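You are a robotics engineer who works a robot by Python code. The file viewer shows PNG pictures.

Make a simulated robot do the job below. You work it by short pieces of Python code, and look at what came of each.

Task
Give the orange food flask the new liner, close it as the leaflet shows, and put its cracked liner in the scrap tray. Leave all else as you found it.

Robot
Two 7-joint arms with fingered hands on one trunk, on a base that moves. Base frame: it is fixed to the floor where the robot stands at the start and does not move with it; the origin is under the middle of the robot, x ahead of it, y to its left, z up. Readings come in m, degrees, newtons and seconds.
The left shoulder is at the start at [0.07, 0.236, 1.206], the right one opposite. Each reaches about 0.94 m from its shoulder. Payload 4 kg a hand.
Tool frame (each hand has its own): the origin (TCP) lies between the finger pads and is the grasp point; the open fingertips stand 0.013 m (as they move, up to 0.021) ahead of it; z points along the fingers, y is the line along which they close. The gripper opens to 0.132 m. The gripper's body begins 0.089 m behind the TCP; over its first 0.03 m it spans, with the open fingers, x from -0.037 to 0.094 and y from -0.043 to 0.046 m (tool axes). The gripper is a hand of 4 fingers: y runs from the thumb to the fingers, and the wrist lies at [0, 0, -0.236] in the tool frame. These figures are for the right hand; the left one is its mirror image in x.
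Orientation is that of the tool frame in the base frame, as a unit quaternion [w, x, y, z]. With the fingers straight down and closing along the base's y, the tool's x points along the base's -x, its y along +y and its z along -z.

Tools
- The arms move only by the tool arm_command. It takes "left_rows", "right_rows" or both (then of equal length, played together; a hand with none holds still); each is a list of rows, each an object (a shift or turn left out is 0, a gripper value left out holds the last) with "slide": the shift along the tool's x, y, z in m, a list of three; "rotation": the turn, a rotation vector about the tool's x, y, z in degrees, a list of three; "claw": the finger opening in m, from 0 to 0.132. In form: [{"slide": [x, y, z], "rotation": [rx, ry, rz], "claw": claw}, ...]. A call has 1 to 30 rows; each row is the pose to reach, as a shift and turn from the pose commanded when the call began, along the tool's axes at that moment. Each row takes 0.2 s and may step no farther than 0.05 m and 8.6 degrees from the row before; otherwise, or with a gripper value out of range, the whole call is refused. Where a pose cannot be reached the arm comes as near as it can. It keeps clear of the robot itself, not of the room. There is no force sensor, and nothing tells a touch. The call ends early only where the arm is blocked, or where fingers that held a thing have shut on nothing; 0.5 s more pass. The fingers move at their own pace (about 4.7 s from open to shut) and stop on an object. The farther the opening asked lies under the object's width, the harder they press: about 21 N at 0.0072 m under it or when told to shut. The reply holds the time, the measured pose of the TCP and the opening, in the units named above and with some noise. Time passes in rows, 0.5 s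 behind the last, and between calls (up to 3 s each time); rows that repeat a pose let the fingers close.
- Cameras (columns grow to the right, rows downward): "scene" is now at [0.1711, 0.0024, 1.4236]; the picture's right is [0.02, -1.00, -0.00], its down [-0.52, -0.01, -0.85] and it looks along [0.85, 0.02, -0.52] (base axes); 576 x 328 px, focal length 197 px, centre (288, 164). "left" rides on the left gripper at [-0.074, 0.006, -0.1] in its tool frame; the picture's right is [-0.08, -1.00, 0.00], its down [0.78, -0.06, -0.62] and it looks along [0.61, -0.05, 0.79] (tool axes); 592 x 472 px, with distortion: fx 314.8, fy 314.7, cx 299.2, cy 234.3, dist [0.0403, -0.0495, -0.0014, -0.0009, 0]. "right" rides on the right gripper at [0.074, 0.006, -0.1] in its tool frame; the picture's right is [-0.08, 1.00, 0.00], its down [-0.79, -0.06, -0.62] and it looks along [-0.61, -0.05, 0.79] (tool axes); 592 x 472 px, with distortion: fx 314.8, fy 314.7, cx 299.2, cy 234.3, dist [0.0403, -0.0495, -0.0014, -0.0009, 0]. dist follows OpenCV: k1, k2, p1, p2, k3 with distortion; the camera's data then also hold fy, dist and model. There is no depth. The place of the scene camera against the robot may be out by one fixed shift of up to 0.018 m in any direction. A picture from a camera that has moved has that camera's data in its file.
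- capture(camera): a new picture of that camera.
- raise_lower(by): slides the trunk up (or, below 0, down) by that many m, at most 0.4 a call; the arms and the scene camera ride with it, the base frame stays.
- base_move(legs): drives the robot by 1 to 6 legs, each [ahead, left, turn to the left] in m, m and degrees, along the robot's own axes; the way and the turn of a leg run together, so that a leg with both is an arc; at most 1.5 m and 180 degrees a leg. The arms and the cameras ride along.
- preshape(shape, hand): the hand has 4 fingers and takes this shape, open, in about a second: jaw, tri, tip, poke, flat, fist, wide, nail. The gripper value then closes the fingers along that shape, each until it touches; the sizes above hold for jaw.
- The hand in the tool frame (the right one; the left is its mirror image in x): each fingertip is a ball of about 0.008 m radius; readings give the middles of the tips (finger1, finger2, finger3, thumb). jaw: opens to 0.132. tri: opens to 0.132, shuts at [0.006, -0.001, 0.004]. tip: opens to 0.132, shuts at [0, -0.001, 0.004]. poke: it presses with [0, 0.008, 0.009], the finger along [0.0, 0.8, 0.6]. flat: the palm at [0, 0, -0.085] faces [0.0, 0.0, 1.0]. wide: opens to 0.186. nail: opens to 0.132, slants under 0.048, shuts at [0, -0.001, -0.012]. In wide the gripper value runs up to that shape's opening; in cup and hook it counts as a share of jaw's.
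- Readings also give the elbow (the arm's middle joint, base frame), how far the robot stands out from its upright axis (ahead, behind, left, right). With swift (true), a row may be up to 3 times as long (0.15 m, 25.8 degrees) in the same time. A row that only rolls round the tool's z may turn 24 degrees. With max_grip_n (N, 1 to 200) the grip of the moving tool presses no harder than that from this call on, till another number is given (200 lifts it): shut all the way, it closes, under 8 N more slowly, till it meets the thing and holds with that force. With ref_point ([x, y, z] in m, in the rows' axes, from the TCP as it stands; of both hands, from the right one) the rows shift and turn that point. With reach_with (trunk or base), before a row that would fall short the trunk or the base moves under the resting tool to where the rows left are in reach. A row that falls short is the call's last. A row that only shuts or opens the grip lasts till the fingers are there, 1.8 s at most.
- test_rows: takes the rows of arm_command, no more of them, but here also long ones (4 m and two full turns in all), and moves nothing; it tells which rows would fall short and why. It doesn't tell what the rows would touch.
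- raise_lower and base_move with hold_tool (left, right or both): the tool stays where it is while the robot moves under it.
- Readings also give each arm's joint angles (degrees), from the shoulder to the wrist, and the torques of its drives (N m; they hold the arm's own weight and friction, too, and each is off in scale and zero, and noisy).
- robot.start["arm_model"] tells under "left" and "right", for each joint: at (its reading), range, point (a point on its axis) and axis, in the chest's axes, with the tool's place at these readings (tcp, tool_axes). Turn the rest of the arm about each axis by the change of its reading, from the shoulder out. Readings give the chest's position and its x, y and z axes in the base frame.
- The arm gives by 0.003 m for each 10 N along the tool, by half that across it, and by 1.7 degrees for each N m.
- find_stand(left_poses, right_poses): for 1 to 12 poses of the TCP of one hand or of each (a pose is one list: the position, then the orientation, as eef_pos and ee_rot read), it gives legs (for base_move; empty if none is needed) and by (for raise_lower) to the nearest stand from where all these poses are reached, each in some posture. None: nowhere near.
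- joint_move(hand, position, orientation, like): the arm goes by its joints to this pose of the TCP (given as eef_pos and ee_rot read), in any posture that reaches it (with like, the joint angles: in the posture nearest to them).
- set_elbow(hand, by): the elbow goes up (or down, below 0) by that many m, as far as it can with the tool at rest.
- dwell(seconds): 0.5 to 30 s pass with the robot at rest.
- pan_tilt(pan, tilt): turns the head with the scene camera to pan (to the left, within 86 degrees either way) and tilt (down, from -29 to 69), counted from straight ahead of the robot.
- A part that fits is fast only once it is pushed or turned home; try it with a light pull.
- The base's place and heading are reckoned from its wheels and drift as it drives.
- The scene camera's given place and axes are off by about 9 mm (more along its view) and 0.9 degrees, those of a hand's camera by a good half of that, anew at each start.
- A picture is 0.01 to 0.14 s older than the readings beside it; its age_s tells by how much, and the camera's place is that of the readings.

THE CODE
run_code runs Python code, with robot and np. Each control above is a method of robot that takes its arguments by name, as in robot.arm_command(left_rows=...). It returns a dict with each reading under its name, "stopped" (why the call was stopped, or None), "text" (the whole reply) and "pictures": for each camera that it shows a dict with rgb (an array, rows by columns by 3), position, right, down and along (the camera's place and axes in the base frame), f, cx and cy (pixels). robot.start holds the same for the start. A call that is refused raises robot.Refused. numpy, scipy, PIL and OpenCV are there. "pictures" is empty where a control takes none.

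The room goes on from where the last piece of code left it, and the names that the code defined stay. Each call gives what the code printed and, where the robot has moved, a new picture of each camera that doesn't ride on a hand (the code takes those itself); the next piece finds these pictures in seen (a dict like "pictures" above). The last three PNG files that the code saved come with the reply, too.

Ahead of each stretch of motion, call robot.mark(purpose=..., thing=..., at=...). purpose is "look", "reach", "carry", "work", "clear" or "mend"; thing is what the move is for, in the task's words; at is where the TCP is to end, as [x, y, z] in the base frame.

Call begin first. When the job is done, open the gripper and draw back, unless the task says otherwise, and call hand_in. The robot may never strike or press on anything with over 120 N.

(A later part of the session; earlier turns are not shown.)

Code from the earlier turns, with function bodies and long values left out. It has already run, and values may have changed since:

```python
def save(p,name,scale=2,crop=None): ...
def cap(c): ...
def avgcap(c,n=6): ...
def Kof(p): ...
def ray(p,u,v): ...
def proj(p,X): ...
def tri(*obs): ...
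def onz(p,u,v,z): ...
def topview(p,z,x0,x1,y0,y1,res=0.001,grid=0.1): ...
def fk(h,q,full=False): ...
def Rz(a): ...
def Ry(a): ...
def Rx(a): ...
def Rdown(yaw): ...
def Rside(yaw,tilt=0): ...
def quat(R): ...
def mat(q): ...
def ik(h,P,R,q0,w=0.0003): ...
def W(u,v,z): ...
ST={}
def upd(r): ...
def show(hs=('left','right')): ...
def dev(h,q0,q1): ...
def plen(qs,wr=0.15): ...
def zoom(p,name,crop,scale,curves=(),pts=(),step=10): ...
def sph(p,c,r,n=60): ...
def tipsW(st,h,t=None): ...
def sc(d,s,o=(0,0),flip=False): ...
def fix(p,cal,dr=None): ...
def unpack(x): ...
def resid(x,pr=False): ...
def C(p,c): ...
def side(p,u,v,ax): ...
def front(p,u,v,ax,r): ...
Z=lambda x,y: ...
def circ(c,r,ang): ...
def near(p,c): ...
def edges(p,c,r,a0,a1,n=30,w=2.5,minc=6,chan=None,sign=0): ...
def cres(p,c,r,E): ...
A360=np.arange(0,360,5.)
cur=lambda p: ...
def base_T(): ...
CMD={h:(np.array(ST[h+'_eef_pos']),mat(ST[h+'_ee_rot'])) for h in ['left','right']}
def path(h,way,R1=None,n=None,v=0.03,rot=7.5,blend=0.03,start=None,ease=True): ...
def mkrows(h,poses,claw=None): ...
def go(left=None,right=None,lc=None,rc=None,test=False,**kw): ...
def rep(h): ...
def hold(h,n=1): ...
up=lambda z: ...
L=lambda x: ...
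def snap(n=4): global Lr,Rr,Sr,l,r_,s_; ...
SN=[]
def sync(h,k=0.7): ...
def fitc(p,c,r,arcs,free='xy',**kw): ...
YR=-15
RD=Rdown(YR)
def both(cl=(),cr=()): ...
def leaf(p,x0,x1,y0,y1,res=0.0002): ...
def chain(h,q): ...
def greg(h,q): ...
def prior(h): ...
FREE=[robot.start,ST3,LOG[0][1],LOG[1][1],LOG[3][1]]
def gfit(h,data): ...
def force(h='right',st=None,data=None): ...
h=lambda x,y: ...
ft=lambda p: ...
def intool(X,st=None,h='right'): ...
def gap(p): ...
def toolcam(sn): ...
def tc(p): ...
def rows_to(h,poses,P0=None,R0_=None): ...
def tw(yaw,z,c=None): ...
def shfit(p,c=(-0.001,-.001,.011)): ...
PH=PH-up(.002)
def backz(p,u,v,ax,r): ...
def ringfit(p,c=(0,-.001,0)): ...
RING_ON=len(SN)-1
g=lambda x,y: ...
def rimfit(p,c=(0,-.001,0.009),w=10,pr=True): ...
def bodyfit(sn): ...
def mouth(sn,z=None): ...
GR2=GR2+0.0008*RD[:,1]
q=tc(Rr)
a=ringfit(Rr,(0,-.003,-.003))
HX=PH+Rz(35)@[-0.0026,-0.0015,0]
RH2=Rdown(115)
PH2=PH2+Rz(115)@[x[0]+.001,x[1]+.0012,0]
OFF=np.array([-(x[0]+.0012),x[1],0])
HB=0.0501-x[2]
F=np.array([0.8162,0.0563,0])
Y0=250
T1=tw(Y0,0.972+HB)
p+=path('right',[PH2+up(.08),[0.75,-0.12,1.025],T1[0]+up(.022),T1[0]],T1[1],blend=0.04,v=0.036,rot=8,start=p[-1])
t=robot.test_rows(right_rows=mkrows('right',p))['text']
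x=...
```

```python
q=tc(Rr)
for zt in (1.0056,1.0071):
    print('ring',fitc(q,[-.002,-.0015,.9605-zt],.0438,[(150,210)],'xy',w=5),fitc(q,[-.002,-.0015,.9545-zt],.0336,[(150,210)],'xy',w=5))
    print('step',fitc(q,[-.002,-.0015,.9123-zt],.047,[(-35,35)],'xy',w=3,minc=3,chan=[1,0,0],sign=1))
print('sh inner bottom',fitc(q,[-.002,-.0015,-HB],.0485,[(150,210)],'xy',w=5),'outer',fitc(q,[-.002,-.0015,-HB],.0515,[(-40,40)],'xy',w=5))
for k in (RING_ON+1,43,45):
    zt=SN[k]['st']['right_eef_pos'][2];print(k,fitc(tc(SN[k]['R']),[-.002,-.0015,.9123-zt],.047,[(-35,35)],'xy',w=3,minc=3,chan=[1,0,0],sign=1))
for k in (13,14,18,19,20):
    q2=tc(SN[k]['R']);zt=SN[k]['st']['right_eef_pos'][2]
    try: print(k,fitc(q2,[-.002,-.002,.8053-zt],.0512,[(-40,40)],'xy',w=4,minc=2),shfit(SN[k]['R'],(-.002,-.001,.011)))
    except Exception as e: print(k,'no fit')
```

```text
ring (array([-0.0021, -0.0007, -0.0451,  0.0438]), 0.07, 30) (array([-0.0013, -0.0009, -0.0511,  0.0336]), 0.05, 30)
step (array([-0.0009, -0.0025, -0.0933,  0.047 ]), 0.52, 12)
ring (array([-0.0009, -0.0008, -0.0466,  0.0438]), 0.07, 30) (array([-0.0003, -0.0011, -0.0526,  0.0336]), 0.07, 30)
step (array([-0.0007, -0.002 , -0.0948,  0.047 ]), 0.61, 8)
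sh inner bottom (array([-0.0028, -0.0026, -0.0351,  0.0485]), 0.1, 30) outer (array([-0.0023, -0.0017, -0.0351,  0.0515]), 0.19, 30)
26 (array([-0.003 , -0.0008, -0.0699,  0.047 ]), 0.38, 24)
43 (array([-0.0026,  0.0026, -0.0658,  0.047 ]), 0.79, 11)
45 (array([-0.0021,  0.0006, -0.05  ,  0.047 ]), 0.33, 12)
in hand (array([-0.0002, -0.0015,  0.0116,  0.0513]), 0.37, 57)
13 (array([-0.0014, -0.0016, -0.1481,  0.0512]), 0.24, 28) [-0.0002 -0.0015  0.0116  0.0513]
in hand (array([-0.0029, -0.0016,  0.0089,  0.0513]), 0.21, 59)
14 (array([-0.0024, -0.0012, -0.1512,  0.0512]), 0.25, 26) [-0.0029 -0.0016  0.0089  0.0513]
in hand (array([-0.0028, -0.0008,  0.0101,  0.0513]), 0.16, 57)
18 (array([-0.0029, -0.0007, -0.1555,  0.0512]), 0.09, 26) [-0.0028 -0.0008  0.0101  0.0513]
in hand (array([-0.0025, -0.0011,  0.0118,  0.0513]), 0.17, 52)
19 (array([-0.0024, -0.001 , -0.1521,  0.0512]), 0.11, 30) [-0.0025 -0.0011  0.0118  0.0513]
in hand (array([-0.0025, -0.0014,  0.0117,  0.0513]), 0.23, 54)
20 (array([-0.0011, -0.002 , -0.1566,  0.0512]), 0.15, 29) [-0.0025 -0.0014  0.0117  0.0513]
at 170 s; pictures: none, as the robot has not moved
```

```python
F=F+Rz(250)@[0.0006,0,0];Y0=247
T2=tw(Y0,0.966)
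p=path('right',[T2[0]],T2[1],n=5,ease=False)+[tw(Y0,z) for z in (.962,.959,.9565,.954)]
go(right=p);force();rep('left');print(ST['right_fingertips'])
snap();print(gap(Lr));x=shfit(Rr,(-.002,-.0012,.015));zoom(l,'a.png',(0,0,592,472),1.5,step=20);zoom(Rr,'b.png',(100,0,500,360),2.5,step=20)
```

```text
right t 172.4 [0.8164 0.0547 0.9558] err mm [-0.2  0.7  1.8] deg [-0.2 -0.4  0.2] open 0.0926 q [ 111   -8 -125   83  -54   24 -169]
ext force [-0.1  2.   3.2] moment [-0.16 -0.06  0.02] dt [-1.18  0.49 -1.76  0.39 -0.4  -0.02  0.02]
left t 172.4 [0.8178 0.0567 0.8566] err mm [ 0.1  0.3 -0.4] deg [-0.   0.1 -0.2] open 0.0916 q [-12   9   0  93 -44  13  90]
[[0.0229, 0.0521, 0.0048], [0.0, 0.0569, 0.0053], [-0.023, 0.0516, 0.0056], [0.0002, -0.0575, 0.004]]
snap 49
[ 53.39 249.6   38.6 ]
in hand (array([-0.0026, -0.0013,  0.0152,  0.0513]), 0.19, 57)
at 172 s; pictures: scene, a.png, b.png
```

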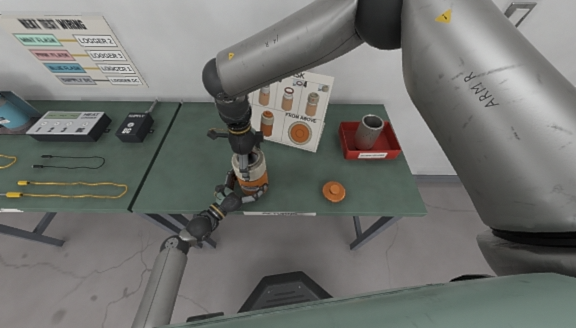

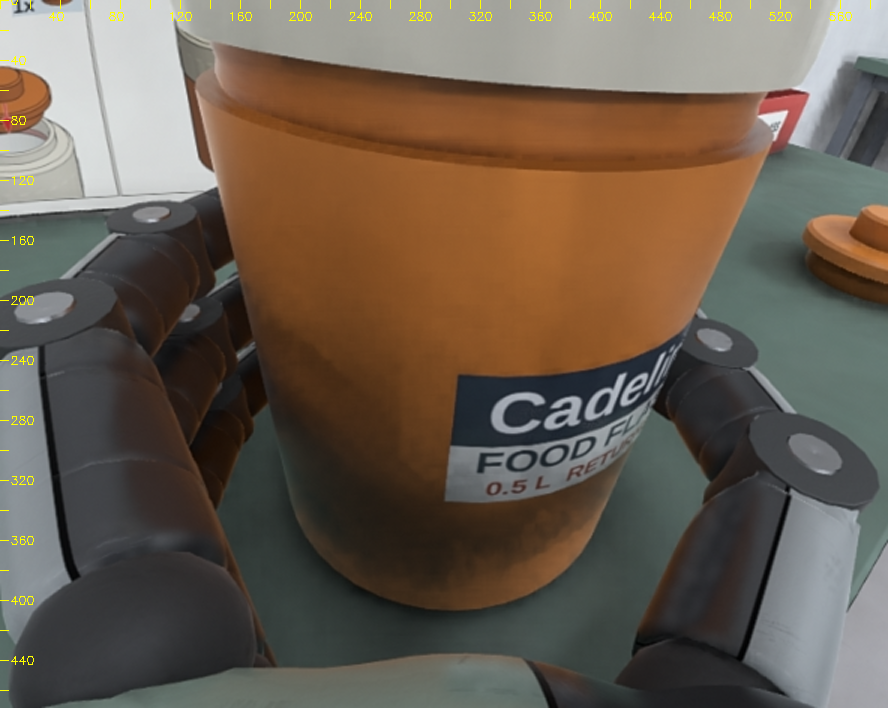

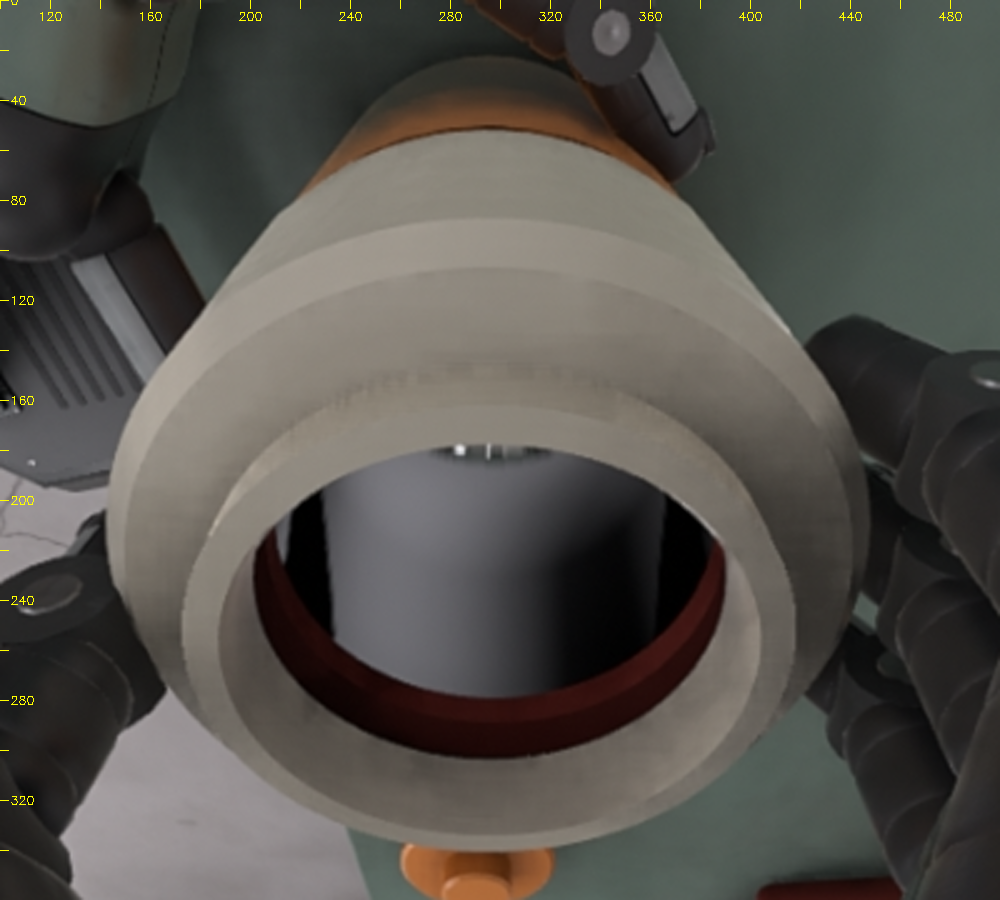

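```python
F=np.array([0.8162,0.0565,0])
robot.mark(purpose='work',thing='shoulder of the orange food flask',at=L(F+up(.9505)))
p=[tw(247-342*t,0.954-0.0035*t) for t in np.r_[0.025,0.06,np.linspace(.105,1,20)]]
go(right=p);force();rep('left');print(ST['right_fingertips'])
snap();print(gap(Lr));x=shfit(Rr,(-.002,-.0012,.015));zoom(l,'a.png',(0,0,592,472),1.5,step=20);zoom(Rr,'b.png',(100,0,500,360),2.5,step=20)
print([s for s in ST['text'].split('\n') if 'allow' in s])
```

```text
right t 177.1 [0.8175 0.0547 0.9506] err mm [ 0.2 -0.3  0.1] deg [ 0.3 -0.5 -0.3] open 0.0922 q [  98   -2 -108   79  -73   11  162]
ext force [1.3 0.8 1.6] moment [-0.01  0.11  0.04] dt [-0.83  0.1  -0.95  0.46 -0.3   0.12  0.04]
left t 177.1 [0.8179 0.0568 0.8565] err mm [ 0.2  0.4 -0.5] deg [-0.1  0.3 -0.2] open 0.0917 q [-12   9   0  92 -45  13  90]
[[0.0229, 0.0521, 0.0048], [0.0001, 0.0569, 0.0051], [-0.023, 0.0516, 0.0056], [0.0002, -0.0575, 0.004]]
snap 50
[ 84.37 251.06  34.56]
in hand (array([-0.0026, -0.0014,  0.0153,  0.0513]), 0.24, 57)
["right joints allow a turn about the tool's z of: [10.0, -360.0]"]
at 177 s; pictures: scene, a.png, b.png
```

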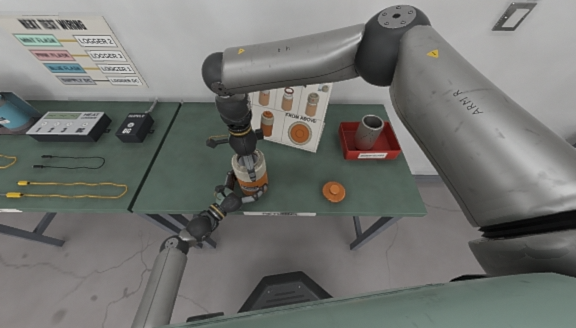

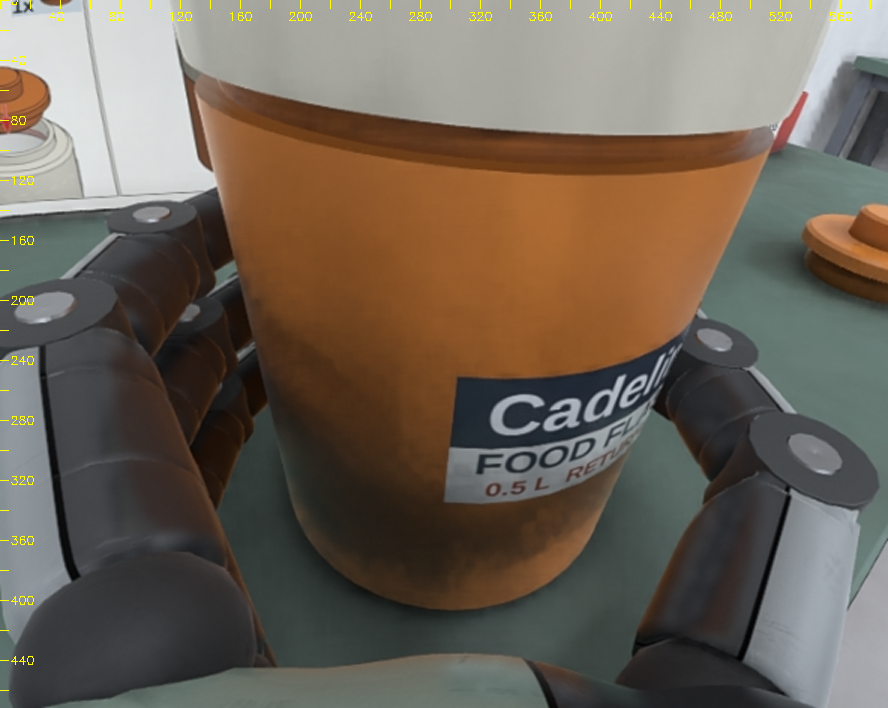

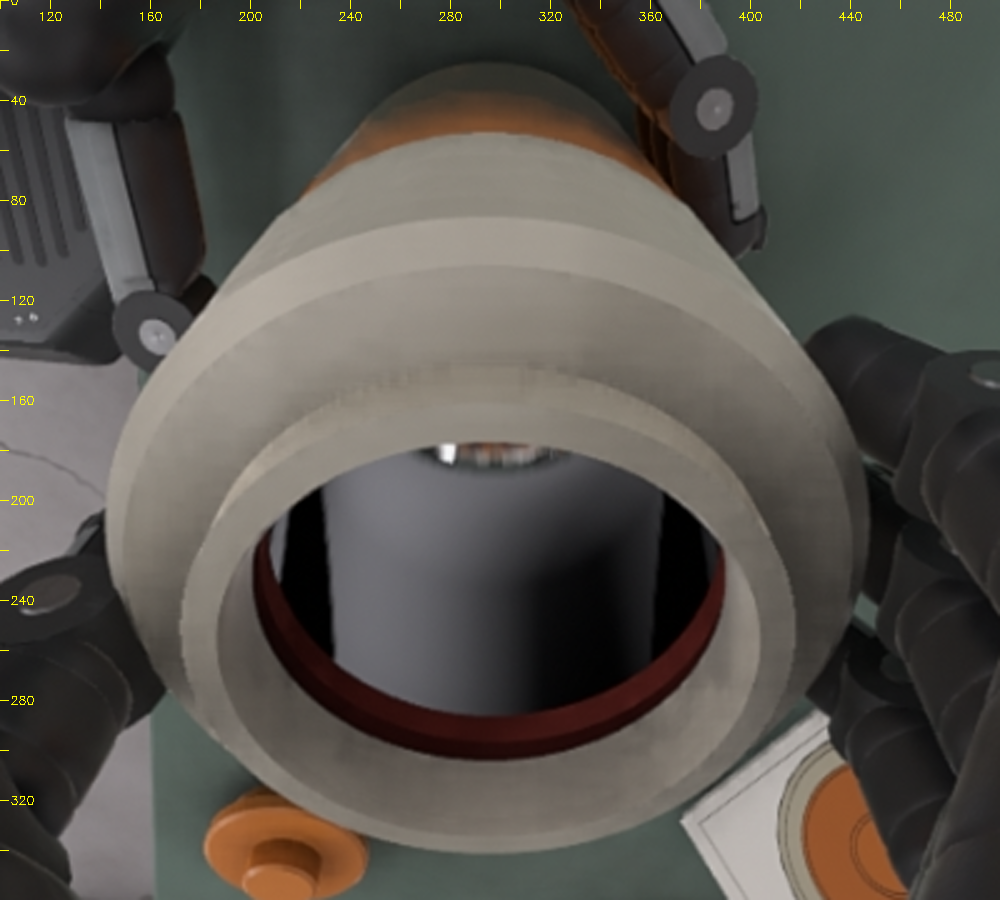

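```python
def regrip(y0,y1,z0,z1):
    global OFF
    go(right=hold('right'),rc=0.116)
    OFF=np.array([0.0007,-0.0012,0]);n=int(np.ceil(abs(y1-y0)/21))
    b=[tw(y0+(y1-y0)*t,z0+(z1-z0)*t+0.005*np.sin(np.pi*t)) for t in np.arange(1,n+1)/n]
    go(right=b+[b[-1]],rc=[None]*n+[0.0]);print(ST['right_fingertips']);force()
    snap(3);print(gap(Lr));x=shfit(Rr,(-.002,-.0012,.013))
    assert abs(x[0]+.0015)<.003 and abs(x[1]+.001)<.003
    OFF=np.array([-(x[0]+.0012),x[1],0])
regrip(-95,205,0.9505,0.953)
p=[tw(205-300*t,0.953-0.0032*t) for t in np.arange(1,18)/17]
go(right=p);force();rep('left');print(ST['right_fingertips'])
snap();print(gap(Lr));x=shfit(Rr,(-.002,-.0012,.013));zoom(l,'a.png',(0,0,592,472),1.5,step=20)
```

```text
right t 178.7 [0.816  0.0543 0.9493] err mm [-1.3 -0.7 -1.2] deg [ 0.2 -0.   0.1] open 0.1156 q [  98   -2 -108   78  -73   12  162]
right t 184.1 [0.8153 0.0548 0.9513] err mm [-0.8 -0.3 -1.7] deg [-0.3  0.3  0.2] open 0.093 q [ 111   -8 -127   83  -52   25 -127]
[[0.0225, 0.0527, 0.0055], [0.0001, 0.0572, 0.0063], [-0.0232, 0.0506, 0.0048], [0.0003, -0.0585, 0.0044]]
ext force [-1.8  0.4 -0.2] moment [ 0.15 -0.35  0.01] dt [ 0.46  0.19 -0.59 -0.73 -0.22 -0.07  0.  ]
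snap 51
[ 82.24 249.89  34.51]
in hand (array([-0.003 , -0.0013,  0.0151,  0.0513]), 0.17, 60)
right t 188.1 [0.8169 0.0522 0.9478] err mm [-0.4 -2.4 -2. ] deg [-0.2 -0.3  0.2] open 0.0928 q [  98   -3 -108   78  -73   11  162]
ext force [-0.9  1.4 -1. ] moment [ 0.04 -0.34  0.03] dt [ 0.69  0.67 -0.54 -0.64 -0.43 -0.    0.02]
left t 188.1 [0.818  0.0567 0.8566] err mm [ 0.3  0.3 -0.4] deg [ 0.   0.2 -0.2] open 0.0915 q [-12   9   0  92 -45  13  90]
[[0.0225, 0.0527, 0.0055], [0.0001, 0.0572, 0.0063], [-0.0232, 0.0506, 0.0048], [-0.0002, -0.059, 0.0029]]
snap 52
[105.68 250.48  31.3 ]
in hand (array([-0.0031, -0.0014,  0.0149,  0.0513]), 0.26, 58)
at 188 s; pictures: scene, a.png
```

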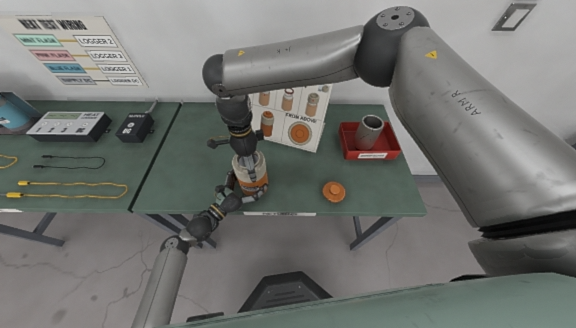

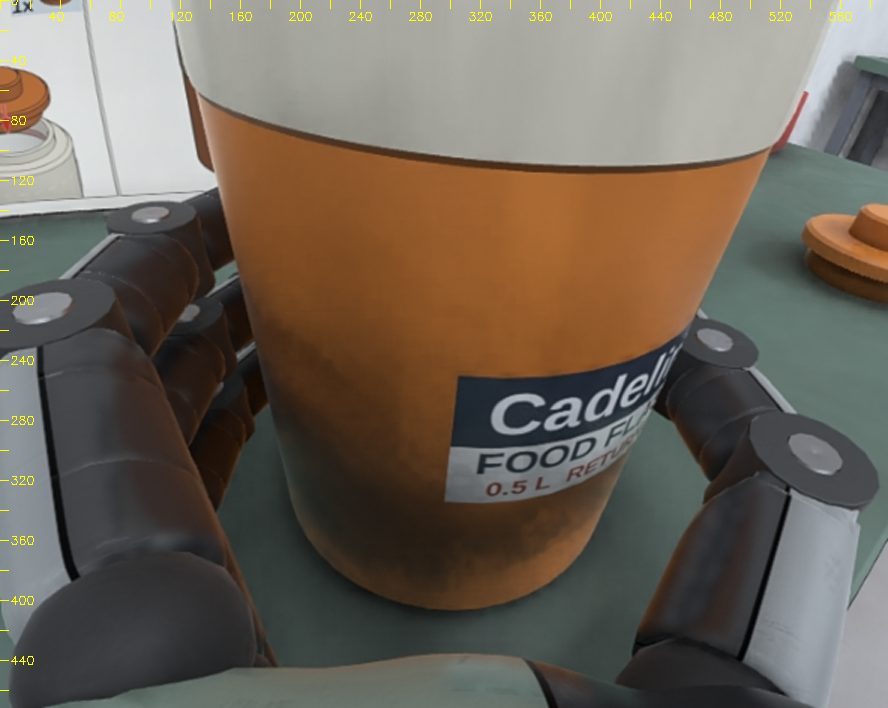

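```python
regrip(-95,40,0.9498,0.951)
yaw=40-62
go(right=[tw(40-62*t,0.951-0.0008*t) for t in np.arange(1,6)/5]);force();rep('left')
snap(3);print(gap(Lr),ST['right_joint torques'][6]);zoom(l,'a.png',(0,0,592,472),1.5,step=20)
```

```text
right t 189.6 [0.8171 0.0532 0.9479] err mm [-0.2 -1.4 -1.9] deg [-0.2 -0.3  0.2] open 0.1165 q [  98   -3 -108   78  -73   12  161]
Traceback (most recent call last):
  File "code76", line 2, in <module>
    regrip(-95,40,0.9498,0.951)
    ~~~~~~^^^^^^^^^^^^^^^^^^^^^
  File "code75", line 7, in regrip
    go(right=b+[b[-1]],rc=[None]*n+[0.0]);print(ST['right_fingertips']);force()
    ~~^^^^^^^^^^^^^^^^^^^^^^^^^^^^^^^^^^^
  File "code22", line 36, in go
    r=upd(robot.arm_command(**a,**kw))
          ~~~~~~~~~~~~~~~~~^^^^^^^^^^
Refused: row 1 steps farther than a row can; nothing moved
at 190 s; pictures: scene
```

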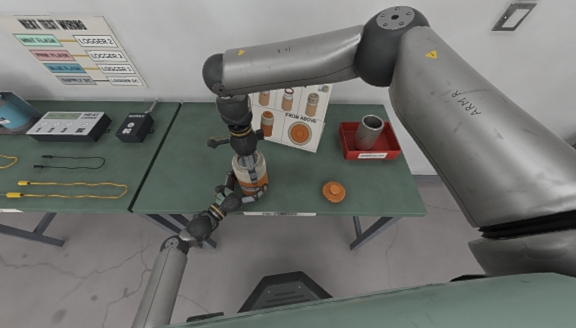

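```python
n=8
b=[tw(-95+135*t,0.9498+0.002*t+0.003*np.sin(np.pi*t)) for t in np.arange(1,n+1)/n]
go(right=b+[b[-1]],rc=[None]*n+[0.0]);print(ST['right_fingertips']);force()
snap(3);print(gap(Lr));x=shfit(Rr,(-.002,-.0012,.013))
assert abs(x[0]+.0015)<.003 and abs(x[1]+.001)<.003
OFF=np.array([-(x[0]+.0012),x[1],0])
yaw=40-62
go(right=[tw(40-62*t,0.9518-0.0008*t) for t in np.arange(1,6)/5]);force();rep('left')
snap(3);print(gap(Lr),ST['right_joint torques'][6]);zoom(l,'a.png',(0,0,592,472),1.5,step=20)
```

```text
Traceback (most recent call last):
  File "code77", line 4, in <module>
    go(right=b+[b[-1]],rc=[None]*n+[0.0]);print(ST['right_fingertips']);force()
    ~~^^^^^^^^^^^^^^^^^^^^^^^^^^^^^^^^^^^
  File "code22", line 36, in go
    r=upd(robot.arm_command(**a,**kw))
          ~~~~~~~~~~~~~~~~~^^^^^^^^^^
Refused: row 1 steps farther than a row can; nothing moved
at 190 s; pictures: scene
```

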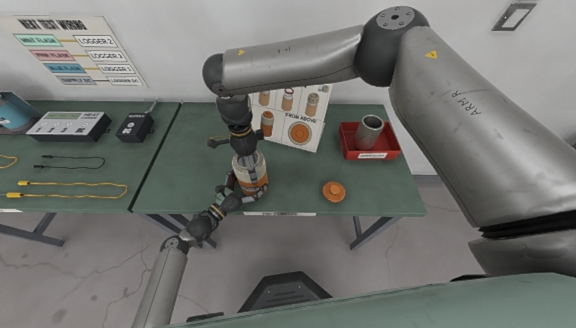

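```python
Pa=CMD['right'][0];Pb=tw(40,0.952)[0]
b=[(Pa+(Pb-Pa)*t+up(0.002*np.sin(np.pi*t)),Rdown(-95+135*t)) for t in np.arange(1,n+1)/n]
go(right=b+[b[-1]],rc=[None]*n+[0.0]);print(ST['right_fingertips']);force()
snap(3);print(gap(Lr));x=shfit(Rr,(-.002,-.0012,.013))
assert abs(x[0]+.0015)<.003 and abs(x[1]+.001)<.003
OFF=np.array([-(x[0]+.0012),x[1],0])
yaw=40-62
go(right=[tw(40-a,0.952-0.0008*a/62) for a in (8,22,36,50,62)]);force();rep('left')
snap(3);print(gap(Lr),ST['right_joint torques'][6]);zoom(l,'a.png',(0,0,592,472),1.5,step=20)
```

```text
right t 193.4 [0.8154 0.057  0.9515] err mm [-0.6 -0.9 -0.5] deg [-0.1  0.1 -0. ] open 0.092 q [ 111   -9 -127   83  -52   25   39]
[[0.0226, 0.0518, 0.0047], [-0.0008, 0.0566, 0.0048], [-0.0227, 0.0505, 0.0055], [-0.0007, -0.0586, 0.0039]]
ext force [-0.7 -0.4  0.5] moment [ 0.02 -0.24 -0.02] dt [-0.43 -0.11  0.16 -0.19  0.05  0.09 -0.03]
snap 53
[108.47 252.15  31.38]
in hand (array([-0.0013, -0.0017,  0.0118,  0.0513]), 0.25, 56)
right t 194.9 [0.8166 0.0575 0.9497] err mm [-0.4 -0.6 -1.5] deg [0.  0.  0.2] open 0.0914 q [ 103   -5 -115   80  -66   18   92]
ext force [-1.8 -0.1  0. ] moment [-0.06 -0.27  0.13] dt [ 0.27  0.35  0.02 -0.77  0.13 -0.09  0.12]
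left t 194.9 [0.8179 0.057  0.8564] err mm [ 0.2  0.6 -0.6] deg [ 0.   0.2 -0.4] open 0.0915 q [-12   9   0  92 -45  13  90]
snap 54
[112.53 251.85  30.66] 0.0
at 195 s; pictures: scene, a.png
```

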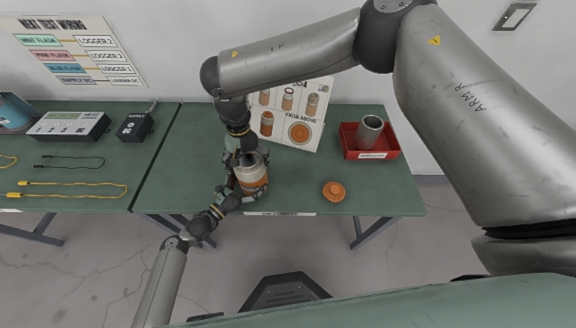

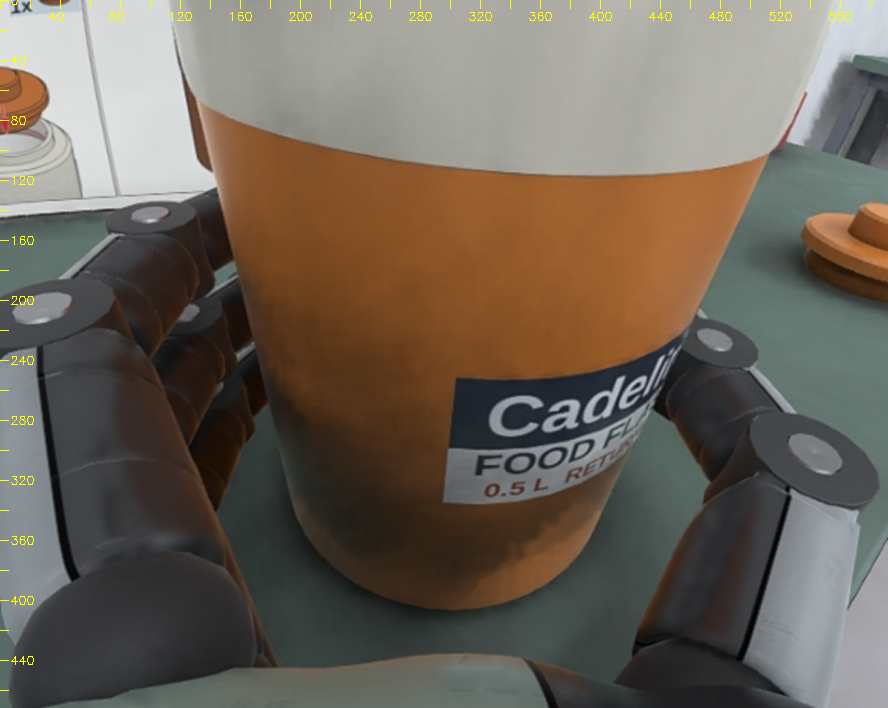

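```python
for steps in [(6,11,15,18),(3,5),(3,5),(3,5)]:
    go(right=[tw(yaw-a,0.9512) for a in steps]);yaw-=steps[-1];force();rep('left')
    snap(3);tq=ST['right_joint torques'][6]+0.12;print(yaw,gap(Lr),tq)
    if tq>0.6: break
zoom(l,'a.png',(0,0,592,472),1.5,step=20);zoom(Rr,'b.png',(100,0,500,360),2.5,step=20)
```

```text
right t 196.1 [0.8178 0.057  0.9507] err mm [ 0.4 -0.7 -0.5] deg [0.3 0.2 1.1] open 0.0914 q [ 101   -4 -112   78  -69   15  107]
ext force [-2.3  0.4 -0.5] moment [ 0.08 -0.26  0.5 ] dt [ 0.64  0.99 -0.11 -1.44 -0.19 -0.32  0.49]
left t 196.1 [0.8179 0.0566 0.8565] err mm [ 0.2  0.2 -0.5] deg [-0.   0.3 -1.2] open 0.0917 q [-12  10   0  92 -45  14  90]
snap 55
-40 [113.52 251.72  30.47] 0.49
right t 196.7 [0.8177 0.0572 0.9507] err mm [ 0.2 -0.4 -0.5] deg [0.1 0.1 1.8] open 0.0913 q [ 100   -4 -111   78  -70   14  112]
ext force [-2.5  1.7  0.4] moment [-0.32 -0.15  0.76] dt [ 0.39  2.17 -0.44 -1.72 -0.14 -0.44  0.75]
left t 196.7 [0.8176 0.0568 0.8565] err mm [-0.1  0.4 -0.5] deg [ 0.   0.2 -1.5] open 0.092 q [-11  10   0  92 -46  14  90]
snap 56
-45 [114.11 252.09  30.49] 0.75
at 197 s; pictures: scene, a.png, b.png
```

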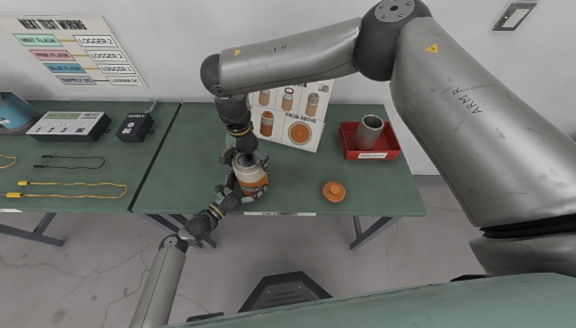

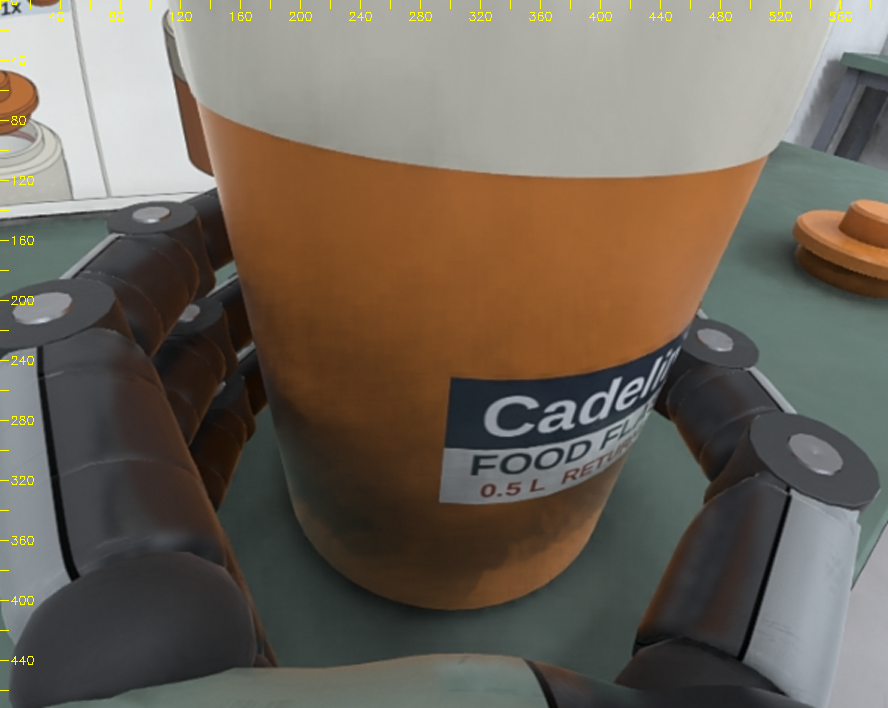

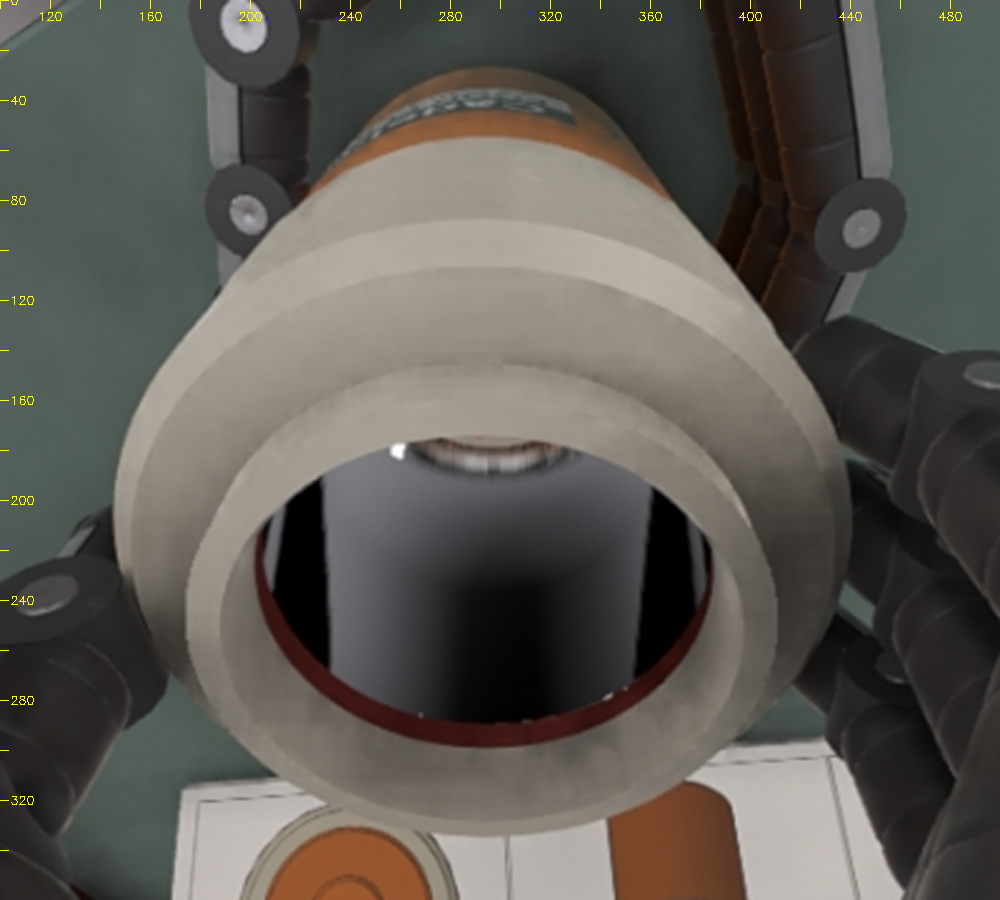

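```python
robot.mark(purpose='work',thing='shoulder of the orange food flask',at=L(F+up(.957)))
go(right=[tw(-43,0.954),tw(-42,0.957)]);force();rep('left');snap(3);print(gap(Lr))
def stopfit(p,c):
    q=tc(p);a=fitc(q,c,.0394,[(-150,-70),(160,200)] ,'xyz',w=10);print('disc in hand',a);return a[0]
q6=tc(SN[6]['R']);a=fitc(q6,[-.001,.017,-.016],.0394,[(175,300)],'xyz',w=10);a2=fitc(q6,[-.001,.017,-.016],.0394,[(60,185)],'xyz',w=10);print(a,a2)
a=min(a,a2,key=lambda t:t[1]-t[2]*.02)[0]
SX=SN[6]['cmd']['right'][0]+Rz(YR)@a[:3];SXm=np.array(SN[6]['st']['right_eef_pos'])+Rz(YR)@a[:3];print(SX,SXm)
for k,c,nm in [(46,'R','right'),(50,'R','right'),(54,'L','left'),(54,'S','scene')]:
    q=C(SN[k][c],nm)
    try: print(k,c,fitc(q,SXm,.0394,[(80,150),(210,280)],'xy',w=6))
    except Exception as e: print(k,'none')
q=C(SN[50]['R'],'right');zoom(q,'a.png',(150,280,280,380),7,[proj(q,circ(SXm,.0394,A360))]);zoom(q6,'b.png',(150,60,450,300),3,[proj(q6,circ(a[:3],.0394,A360))])
```

```text
right t 197.4 [0.8161 0.0567 0.9527] err mm [-1.4 -1.  -4.3] deg [0.  0.  0.8] open 0.0913 q [ 101   -4 -111   79  -70   15  110]
ext force [-2.5 -0.7 -5.1] moment [ 0.32 -0.54  0.3 ] dt [ 2.58  0.24  1.15 -1.64 -0.13 -0.06  0.28]
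left t 197.4 [0.8191 0.056  0.8588] err mm [ 1.4 -0.4  1.8] deg [-0.1  0.  -1.1] open 0.092 q [-12  10   0  92 -45  13  90]
snap 57
[111.86 250.93  30.49]
(array([ 0.0068,  0.0214, -0.0274,  0.0394]), 0.75, 10) (array([-0.0035,  0.0152, -0.0155,  0.0394]), 0.1, 30)
[ 0.6705 -0.2044  0.826 ] [ 0.6693 -0.2027  0.8265]
46 R (array([ 0.672 , -0.2059,  0.8265,  0.0394]), 0.26, 26)
50 R (array([ 0.6688, -0.1953,  0.8265,  0.0394]), 0.12, 60)
54 L (array([ 0.67  , -0.2007,  0.8265,  0.0394]), 0.3, 30)
54 S (array([ 0.6708, -0.2055,  0.8265,  0.0394]), 0.1, 60)
at 197 s; pictures: scene, a.png, b.png
```

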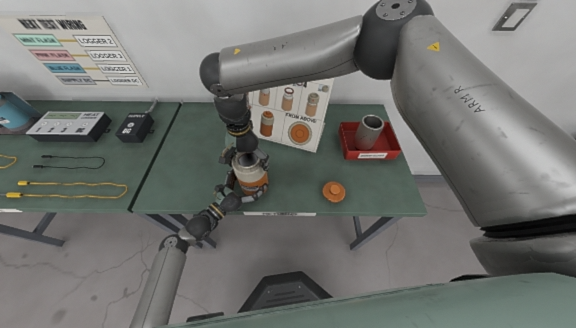

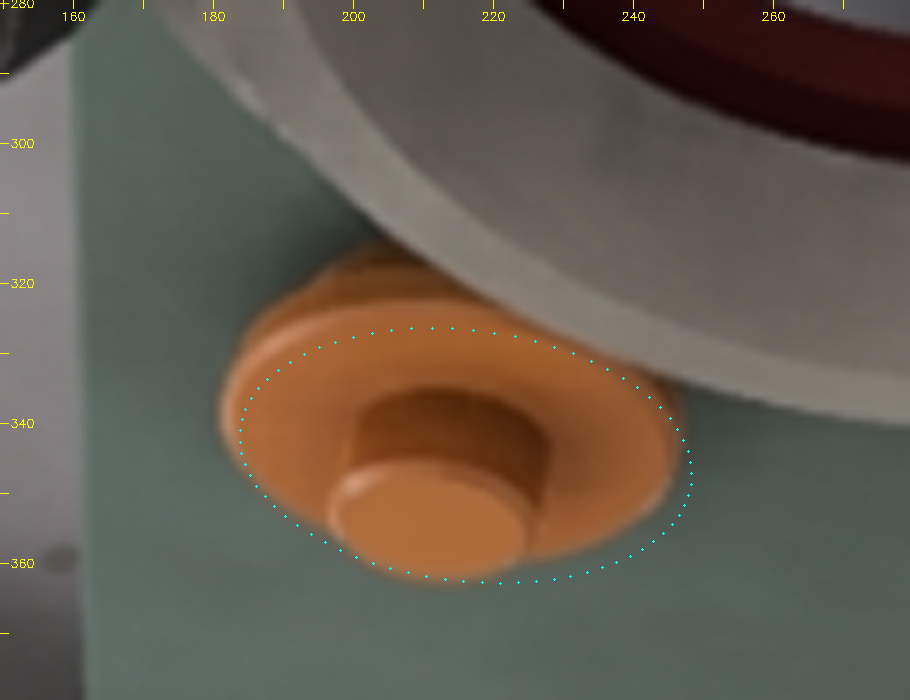

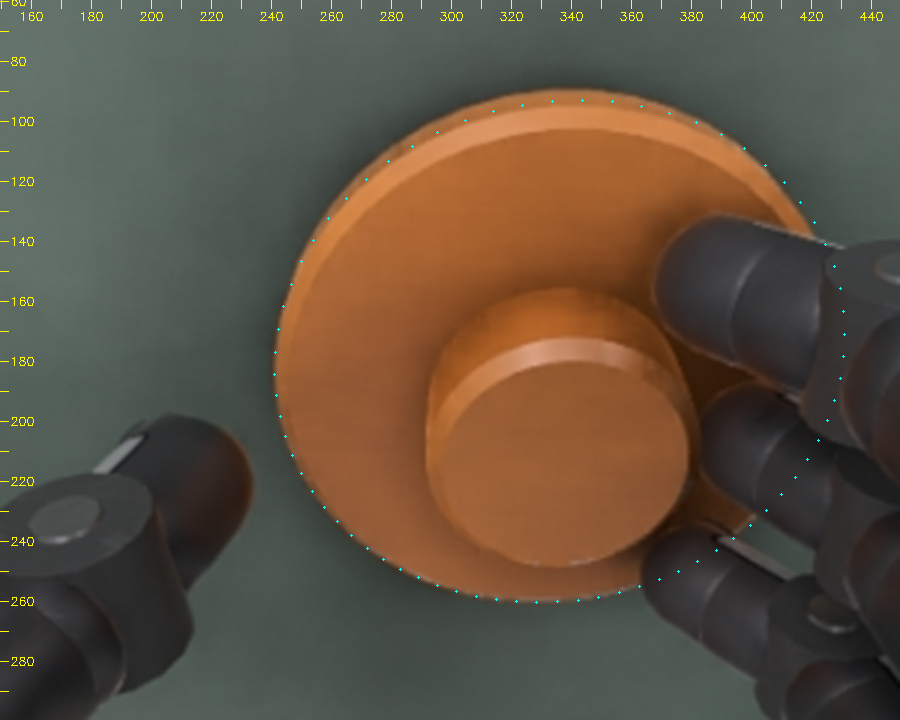

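```python
def stopfit(p,c=(-.001,.001,-.016),pr=True):
    q=tc(p);a=fitc(q,c,.0394,[(55,110),(150,178)],'xyz',w=8)
    k=fitc(q,a[0][:3]+up(.015),.0172,[(100,260)],'xy',w=5,minc=3)
    if pr: print('disc in hand',a,'knob',k)
    return a[0],k[0]
for k in (2,3,4): stopfit(SN[k]['R'])
robot.mark(purpose='clear',thing='shoulder of the orange food flask',at=L(F+up(.952)))
go(right=[tw(-42,0.952)]*2,rc=[None,0.118]);snap(3);print(gap(Lr));shfit(Rr)
PS2=np.array([0.6712,-0.2035,0.8435])
robot.mark(purpose='reach',thing='stopper of the orange food flask',at=L(PS2))
P1=CMD['right'][0]
p=path('right',[P1+up(.065),[0.745,-0.07,1.01],[PS2[0],PS2[1],0.90],PS2+up(.014)],RD,blend=0.03,v=0.028)+[(PS2+up(.005),RD),(PS2,RD)];print(len(p))
i0=next(i for i,x in enumerate(p) if x[0][2]>1.0)
go(right=p,rc=[None]*(i0+1)+[0.058]);FREE.append(dict(ST))
snap();zoom(Rr,'b.png',(150,60,450,300),3);a,k=stopfit(Rr)
```

```text
disc in hand (array([ 0.0104, -0.0065, -0.0308,  0.0394]), 0.58, 48) knob (array([ 0.0129, -0.0022, -0.0158,  0.0172]), 0.4, 20)
disc in hand (array([-0.0052,  0.0053, -0.0049,  0.0394]), 0.29, 37) knob (array([-0.0043,  0.0057,  0.0101,  0.0172]), 1.03, 15)
disc in hand (array([-0.0021,  0.0008, -0.0148,  0.0394]), 0.12, 55) knob (array([-0.0016,  0.0006,  0.0002,  0.0172]), 0.2, 26)
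right t 199.1 [0.8172 0.0562 0.9509] err mm [-0.3 -1.5 -1.1] deg [-0.  -0.1  0.2] open 0.118 q [ 100   -4 -111   78  -70   14  110]
snap 58
[113.85 251.93  30.48]
in hand (array([-0.0026, -0.0019,  0.0109,  0.0513]), 0.39, 57)
22
right t 204.4 [ 0.6714 -0.2047  0.8425] err mm [ 0.2 -1.2 -1. ] deg [ 0.1  0.1 -0.1] open 0.0575 q [  95   41 -124  112  -60   -8   68]
snap 59
disc in hand (array([-0.001 , -0.0008, -0.0178,  0.0394]), 0.13, 51) knob (array([-0.0001, -0.0013, -0.0028,  0.0172]), 0.39, 30)
at 204 s; pictures: scene, b.png
```

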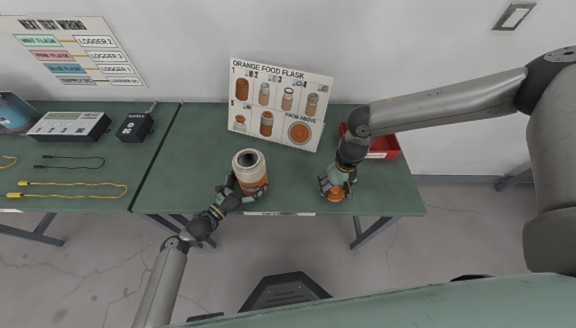

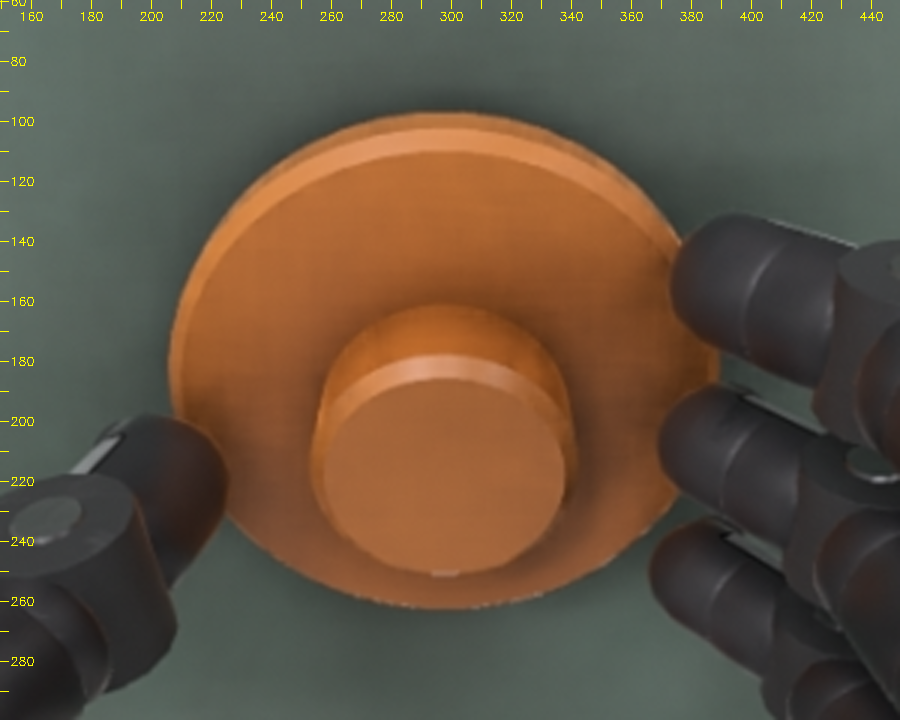

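```python
PS2=PS2-up(.002)
go(right=[(PS2,RD)]*2,rc=[None,0.0]);print(ST['right_fingertips']);snap(3);a,k=stopfit(Rr)
assert ST['right_fingertips'][1][1]>0.018
F=np.array([0.8162,0.0565,0])
GS2=F-Rz(YR)@[a[0]+0.0018,a[1],0];GS2[2]=1.0005+(-0.0148-a[2]);print(GS2)
robot.mark(purpose='carry',thing='stopper of the orange food flask',at=L(GS2))
p=path('right',[PS2+up(.07),[0.755,-0.06,1.05],GS2+up(.05),GS2+up(.028)],RD,blend=0.03,v=0.036);print(len(p))
go(right=p);FREE.append(dict(ST));rep('left');print(ST['right_fingertips'])
snap();q=tc(Rr);zoom(Rr,'b.png',(150,0,450,300),3);zoom(SN[3]['R'],'a.png',(150,0,450,300),3)
a,k=stopfit(Rr,a[:3]);zt=CMD['right'][0][2]
print('shoulder',fitc(q,[-.002,0,.9625-zt],.0513,[(60,110),(250,300)],'xyz',w=6))
print('then',fitc(tc(SN[3]['R']),[-.002,0,.9625-1.0155],.0513,[(60,110),(250,300)],'xyz',w=6))
```

```text
right t 207.4 [ 0.6715 -0.2055  0.8398] err mm [ 0.3 -2.  -1.7] deg [ 0.1  0.1 -0.1] open 0.0214 q [  95   41 -124  112  -59   -8   68]
[[0.023, 0.0064, 0.0047], [-0.0012, 0.0237, 0.0043], [-0.0231, 0.006, 0.004], [0.0001, -0.0225, 0.0032]]
snap 60
disc in hand (array([-0.0018, -0.0008, -0.0145,  0.0394]), 0.13, 56) knob (array([-0.0011, -0.0009,  0.0005,  0.0172]), 0.2, 26)
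[0.8164 0.0572 1.0002]
16
right t 211.8 [0.8171 0.0575 1.028 ] err mm [ 0.7  0.3 -0.2] deg [ 0.1  0.1 -0.1] open 0.021 q [ 113   -4 -114   82  -68   26   87]
left t 211.8 [0.8179 0.0557 0.8556] err mm [ 0.2 -0.7 -1.4] deg [0.1 0.3 0. ] open 0.0915 q [-12   9   0  92 -44  13  90]
[[0.023, 0.0064, 0.0047], [0.0007, 0.0242, 0.0044], [-0.0222, 0.0059, 0.0055], [0.0001, -0.0225, 0.0032]]
snap 61
disc in hand (array([-0.0069,  0.0032, -0.0082,  0.0394]), 0.48, 47) knob (array([-0.0064,  0.0009,  0.0068,  0.0172]), 0.63, 18)
shoulder (array([-0.0015, -0.003 , -0.0649,  0.0513]), 0.08, 44)
then (array([-0.0008, -0.0017, -0.0532,  0.0513]), 0.13, 46)
at 212 s; pictures: scene, b.png, a.png
```

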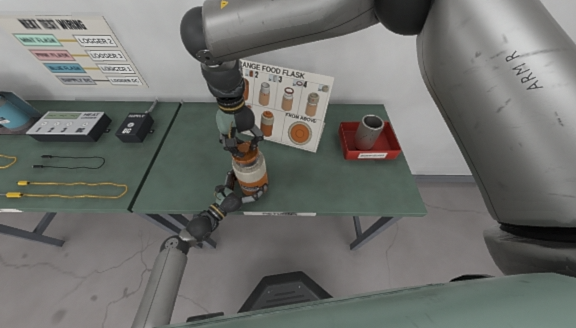

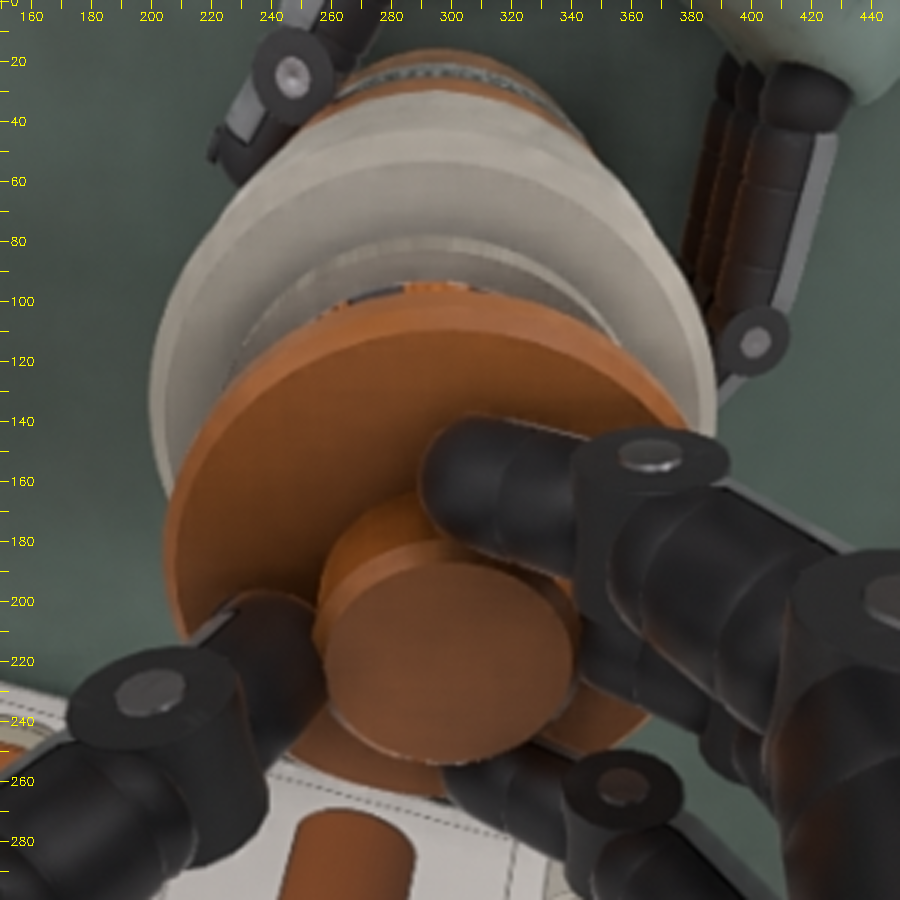

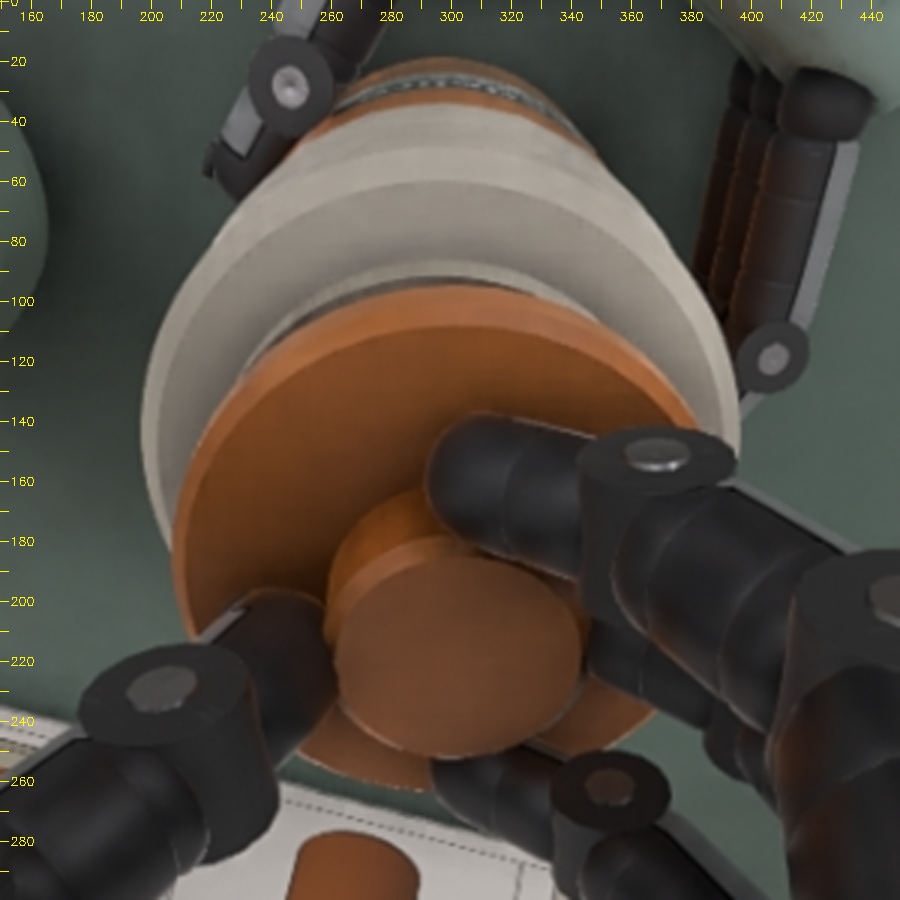

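```python
GS2=GS2-0.0017*RD[:,1]
robot.mark(purpose='work',thing='stopper of the orange food flask',at=L(GS2-up(.007)))
go(right=[(GS2+up(z),RD) for z in (.023,.017,.011,.006,.001,-.003,-.007)]);force();rep('left');print(ST['right_fingertips'])
snap();zoom(Rr,'b.png',(150,0,450,300),3);zoom(SN[2]['R'],'a.png',(150,0,450,300),3)
def seat(p):
    q=tc(p);s=fitc(q,[-.001,-.001,-.038],.0513,[(55,100),(260,305)],'xyz',w=6)
    d=fitc(q,[-.0018,0,-.0146],.0394,[(-110,-55),(160,195)],'xyz',w=6,chan=[1,0,-1],sign=-1)
    d2=fitc(q,[-.0018,0,-.0146],.0394,[(55,110),(150,178)],'xyz',w=6,chan=[1,0,-1],sign=-1)
    print('shoulder',s,'disc',d2,'dz mm',round(1000*(d2[0][2]-s[0][2]),1))
seat(SN[2]['R']);seat(Rr)
```

```text
right t 213.3 [0.8166 0.0558 0.9986] err mm [0.7 0.2 5.4] deg [ 0.2 -0.  -0.2] open 0.0216 q [ 110   -4 -115   82  -66   23   87]
ext force [-1.6 -0.1 13.8] moment [ 0.08 -0.22 -0.03] dt [-5.68 -1.43 -3.96  1.32  0.08 -0.12 -0.03]
left t 213.3 [0.8177 0.0557 0.8556] err mm [ 0.  -0.7 -1.4] deg [-0.   0.3 -0.1] open 0.0915 q [-12   9   0  92 -44  13  90]
[[0.023, 0.0064, 0.0047], [0.0007, 0.0242, 0.0044], [-0.0227, 0.0057, 0.0041], [0.0001, -0.0225, 0.0032]]
snap 62
shoulder (array([-0.0014,  0.0001, -0.0374,  0.0513]), 0.11, 52) disc (array([-0.0016,  0.0001, -0.0158,  0.0394]), 0.16, 55) dz mm 21.6
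shoulder (array([-0.0014, -0.0003, -0.0362,  0.0513]), 0.11, 53) disc (array([-0.0013, -0.0007, -0.0151,  0.0394]), 0.13, 55) dz mm 21.1
at 213 s; pictures: scene, b.png, a.png
```

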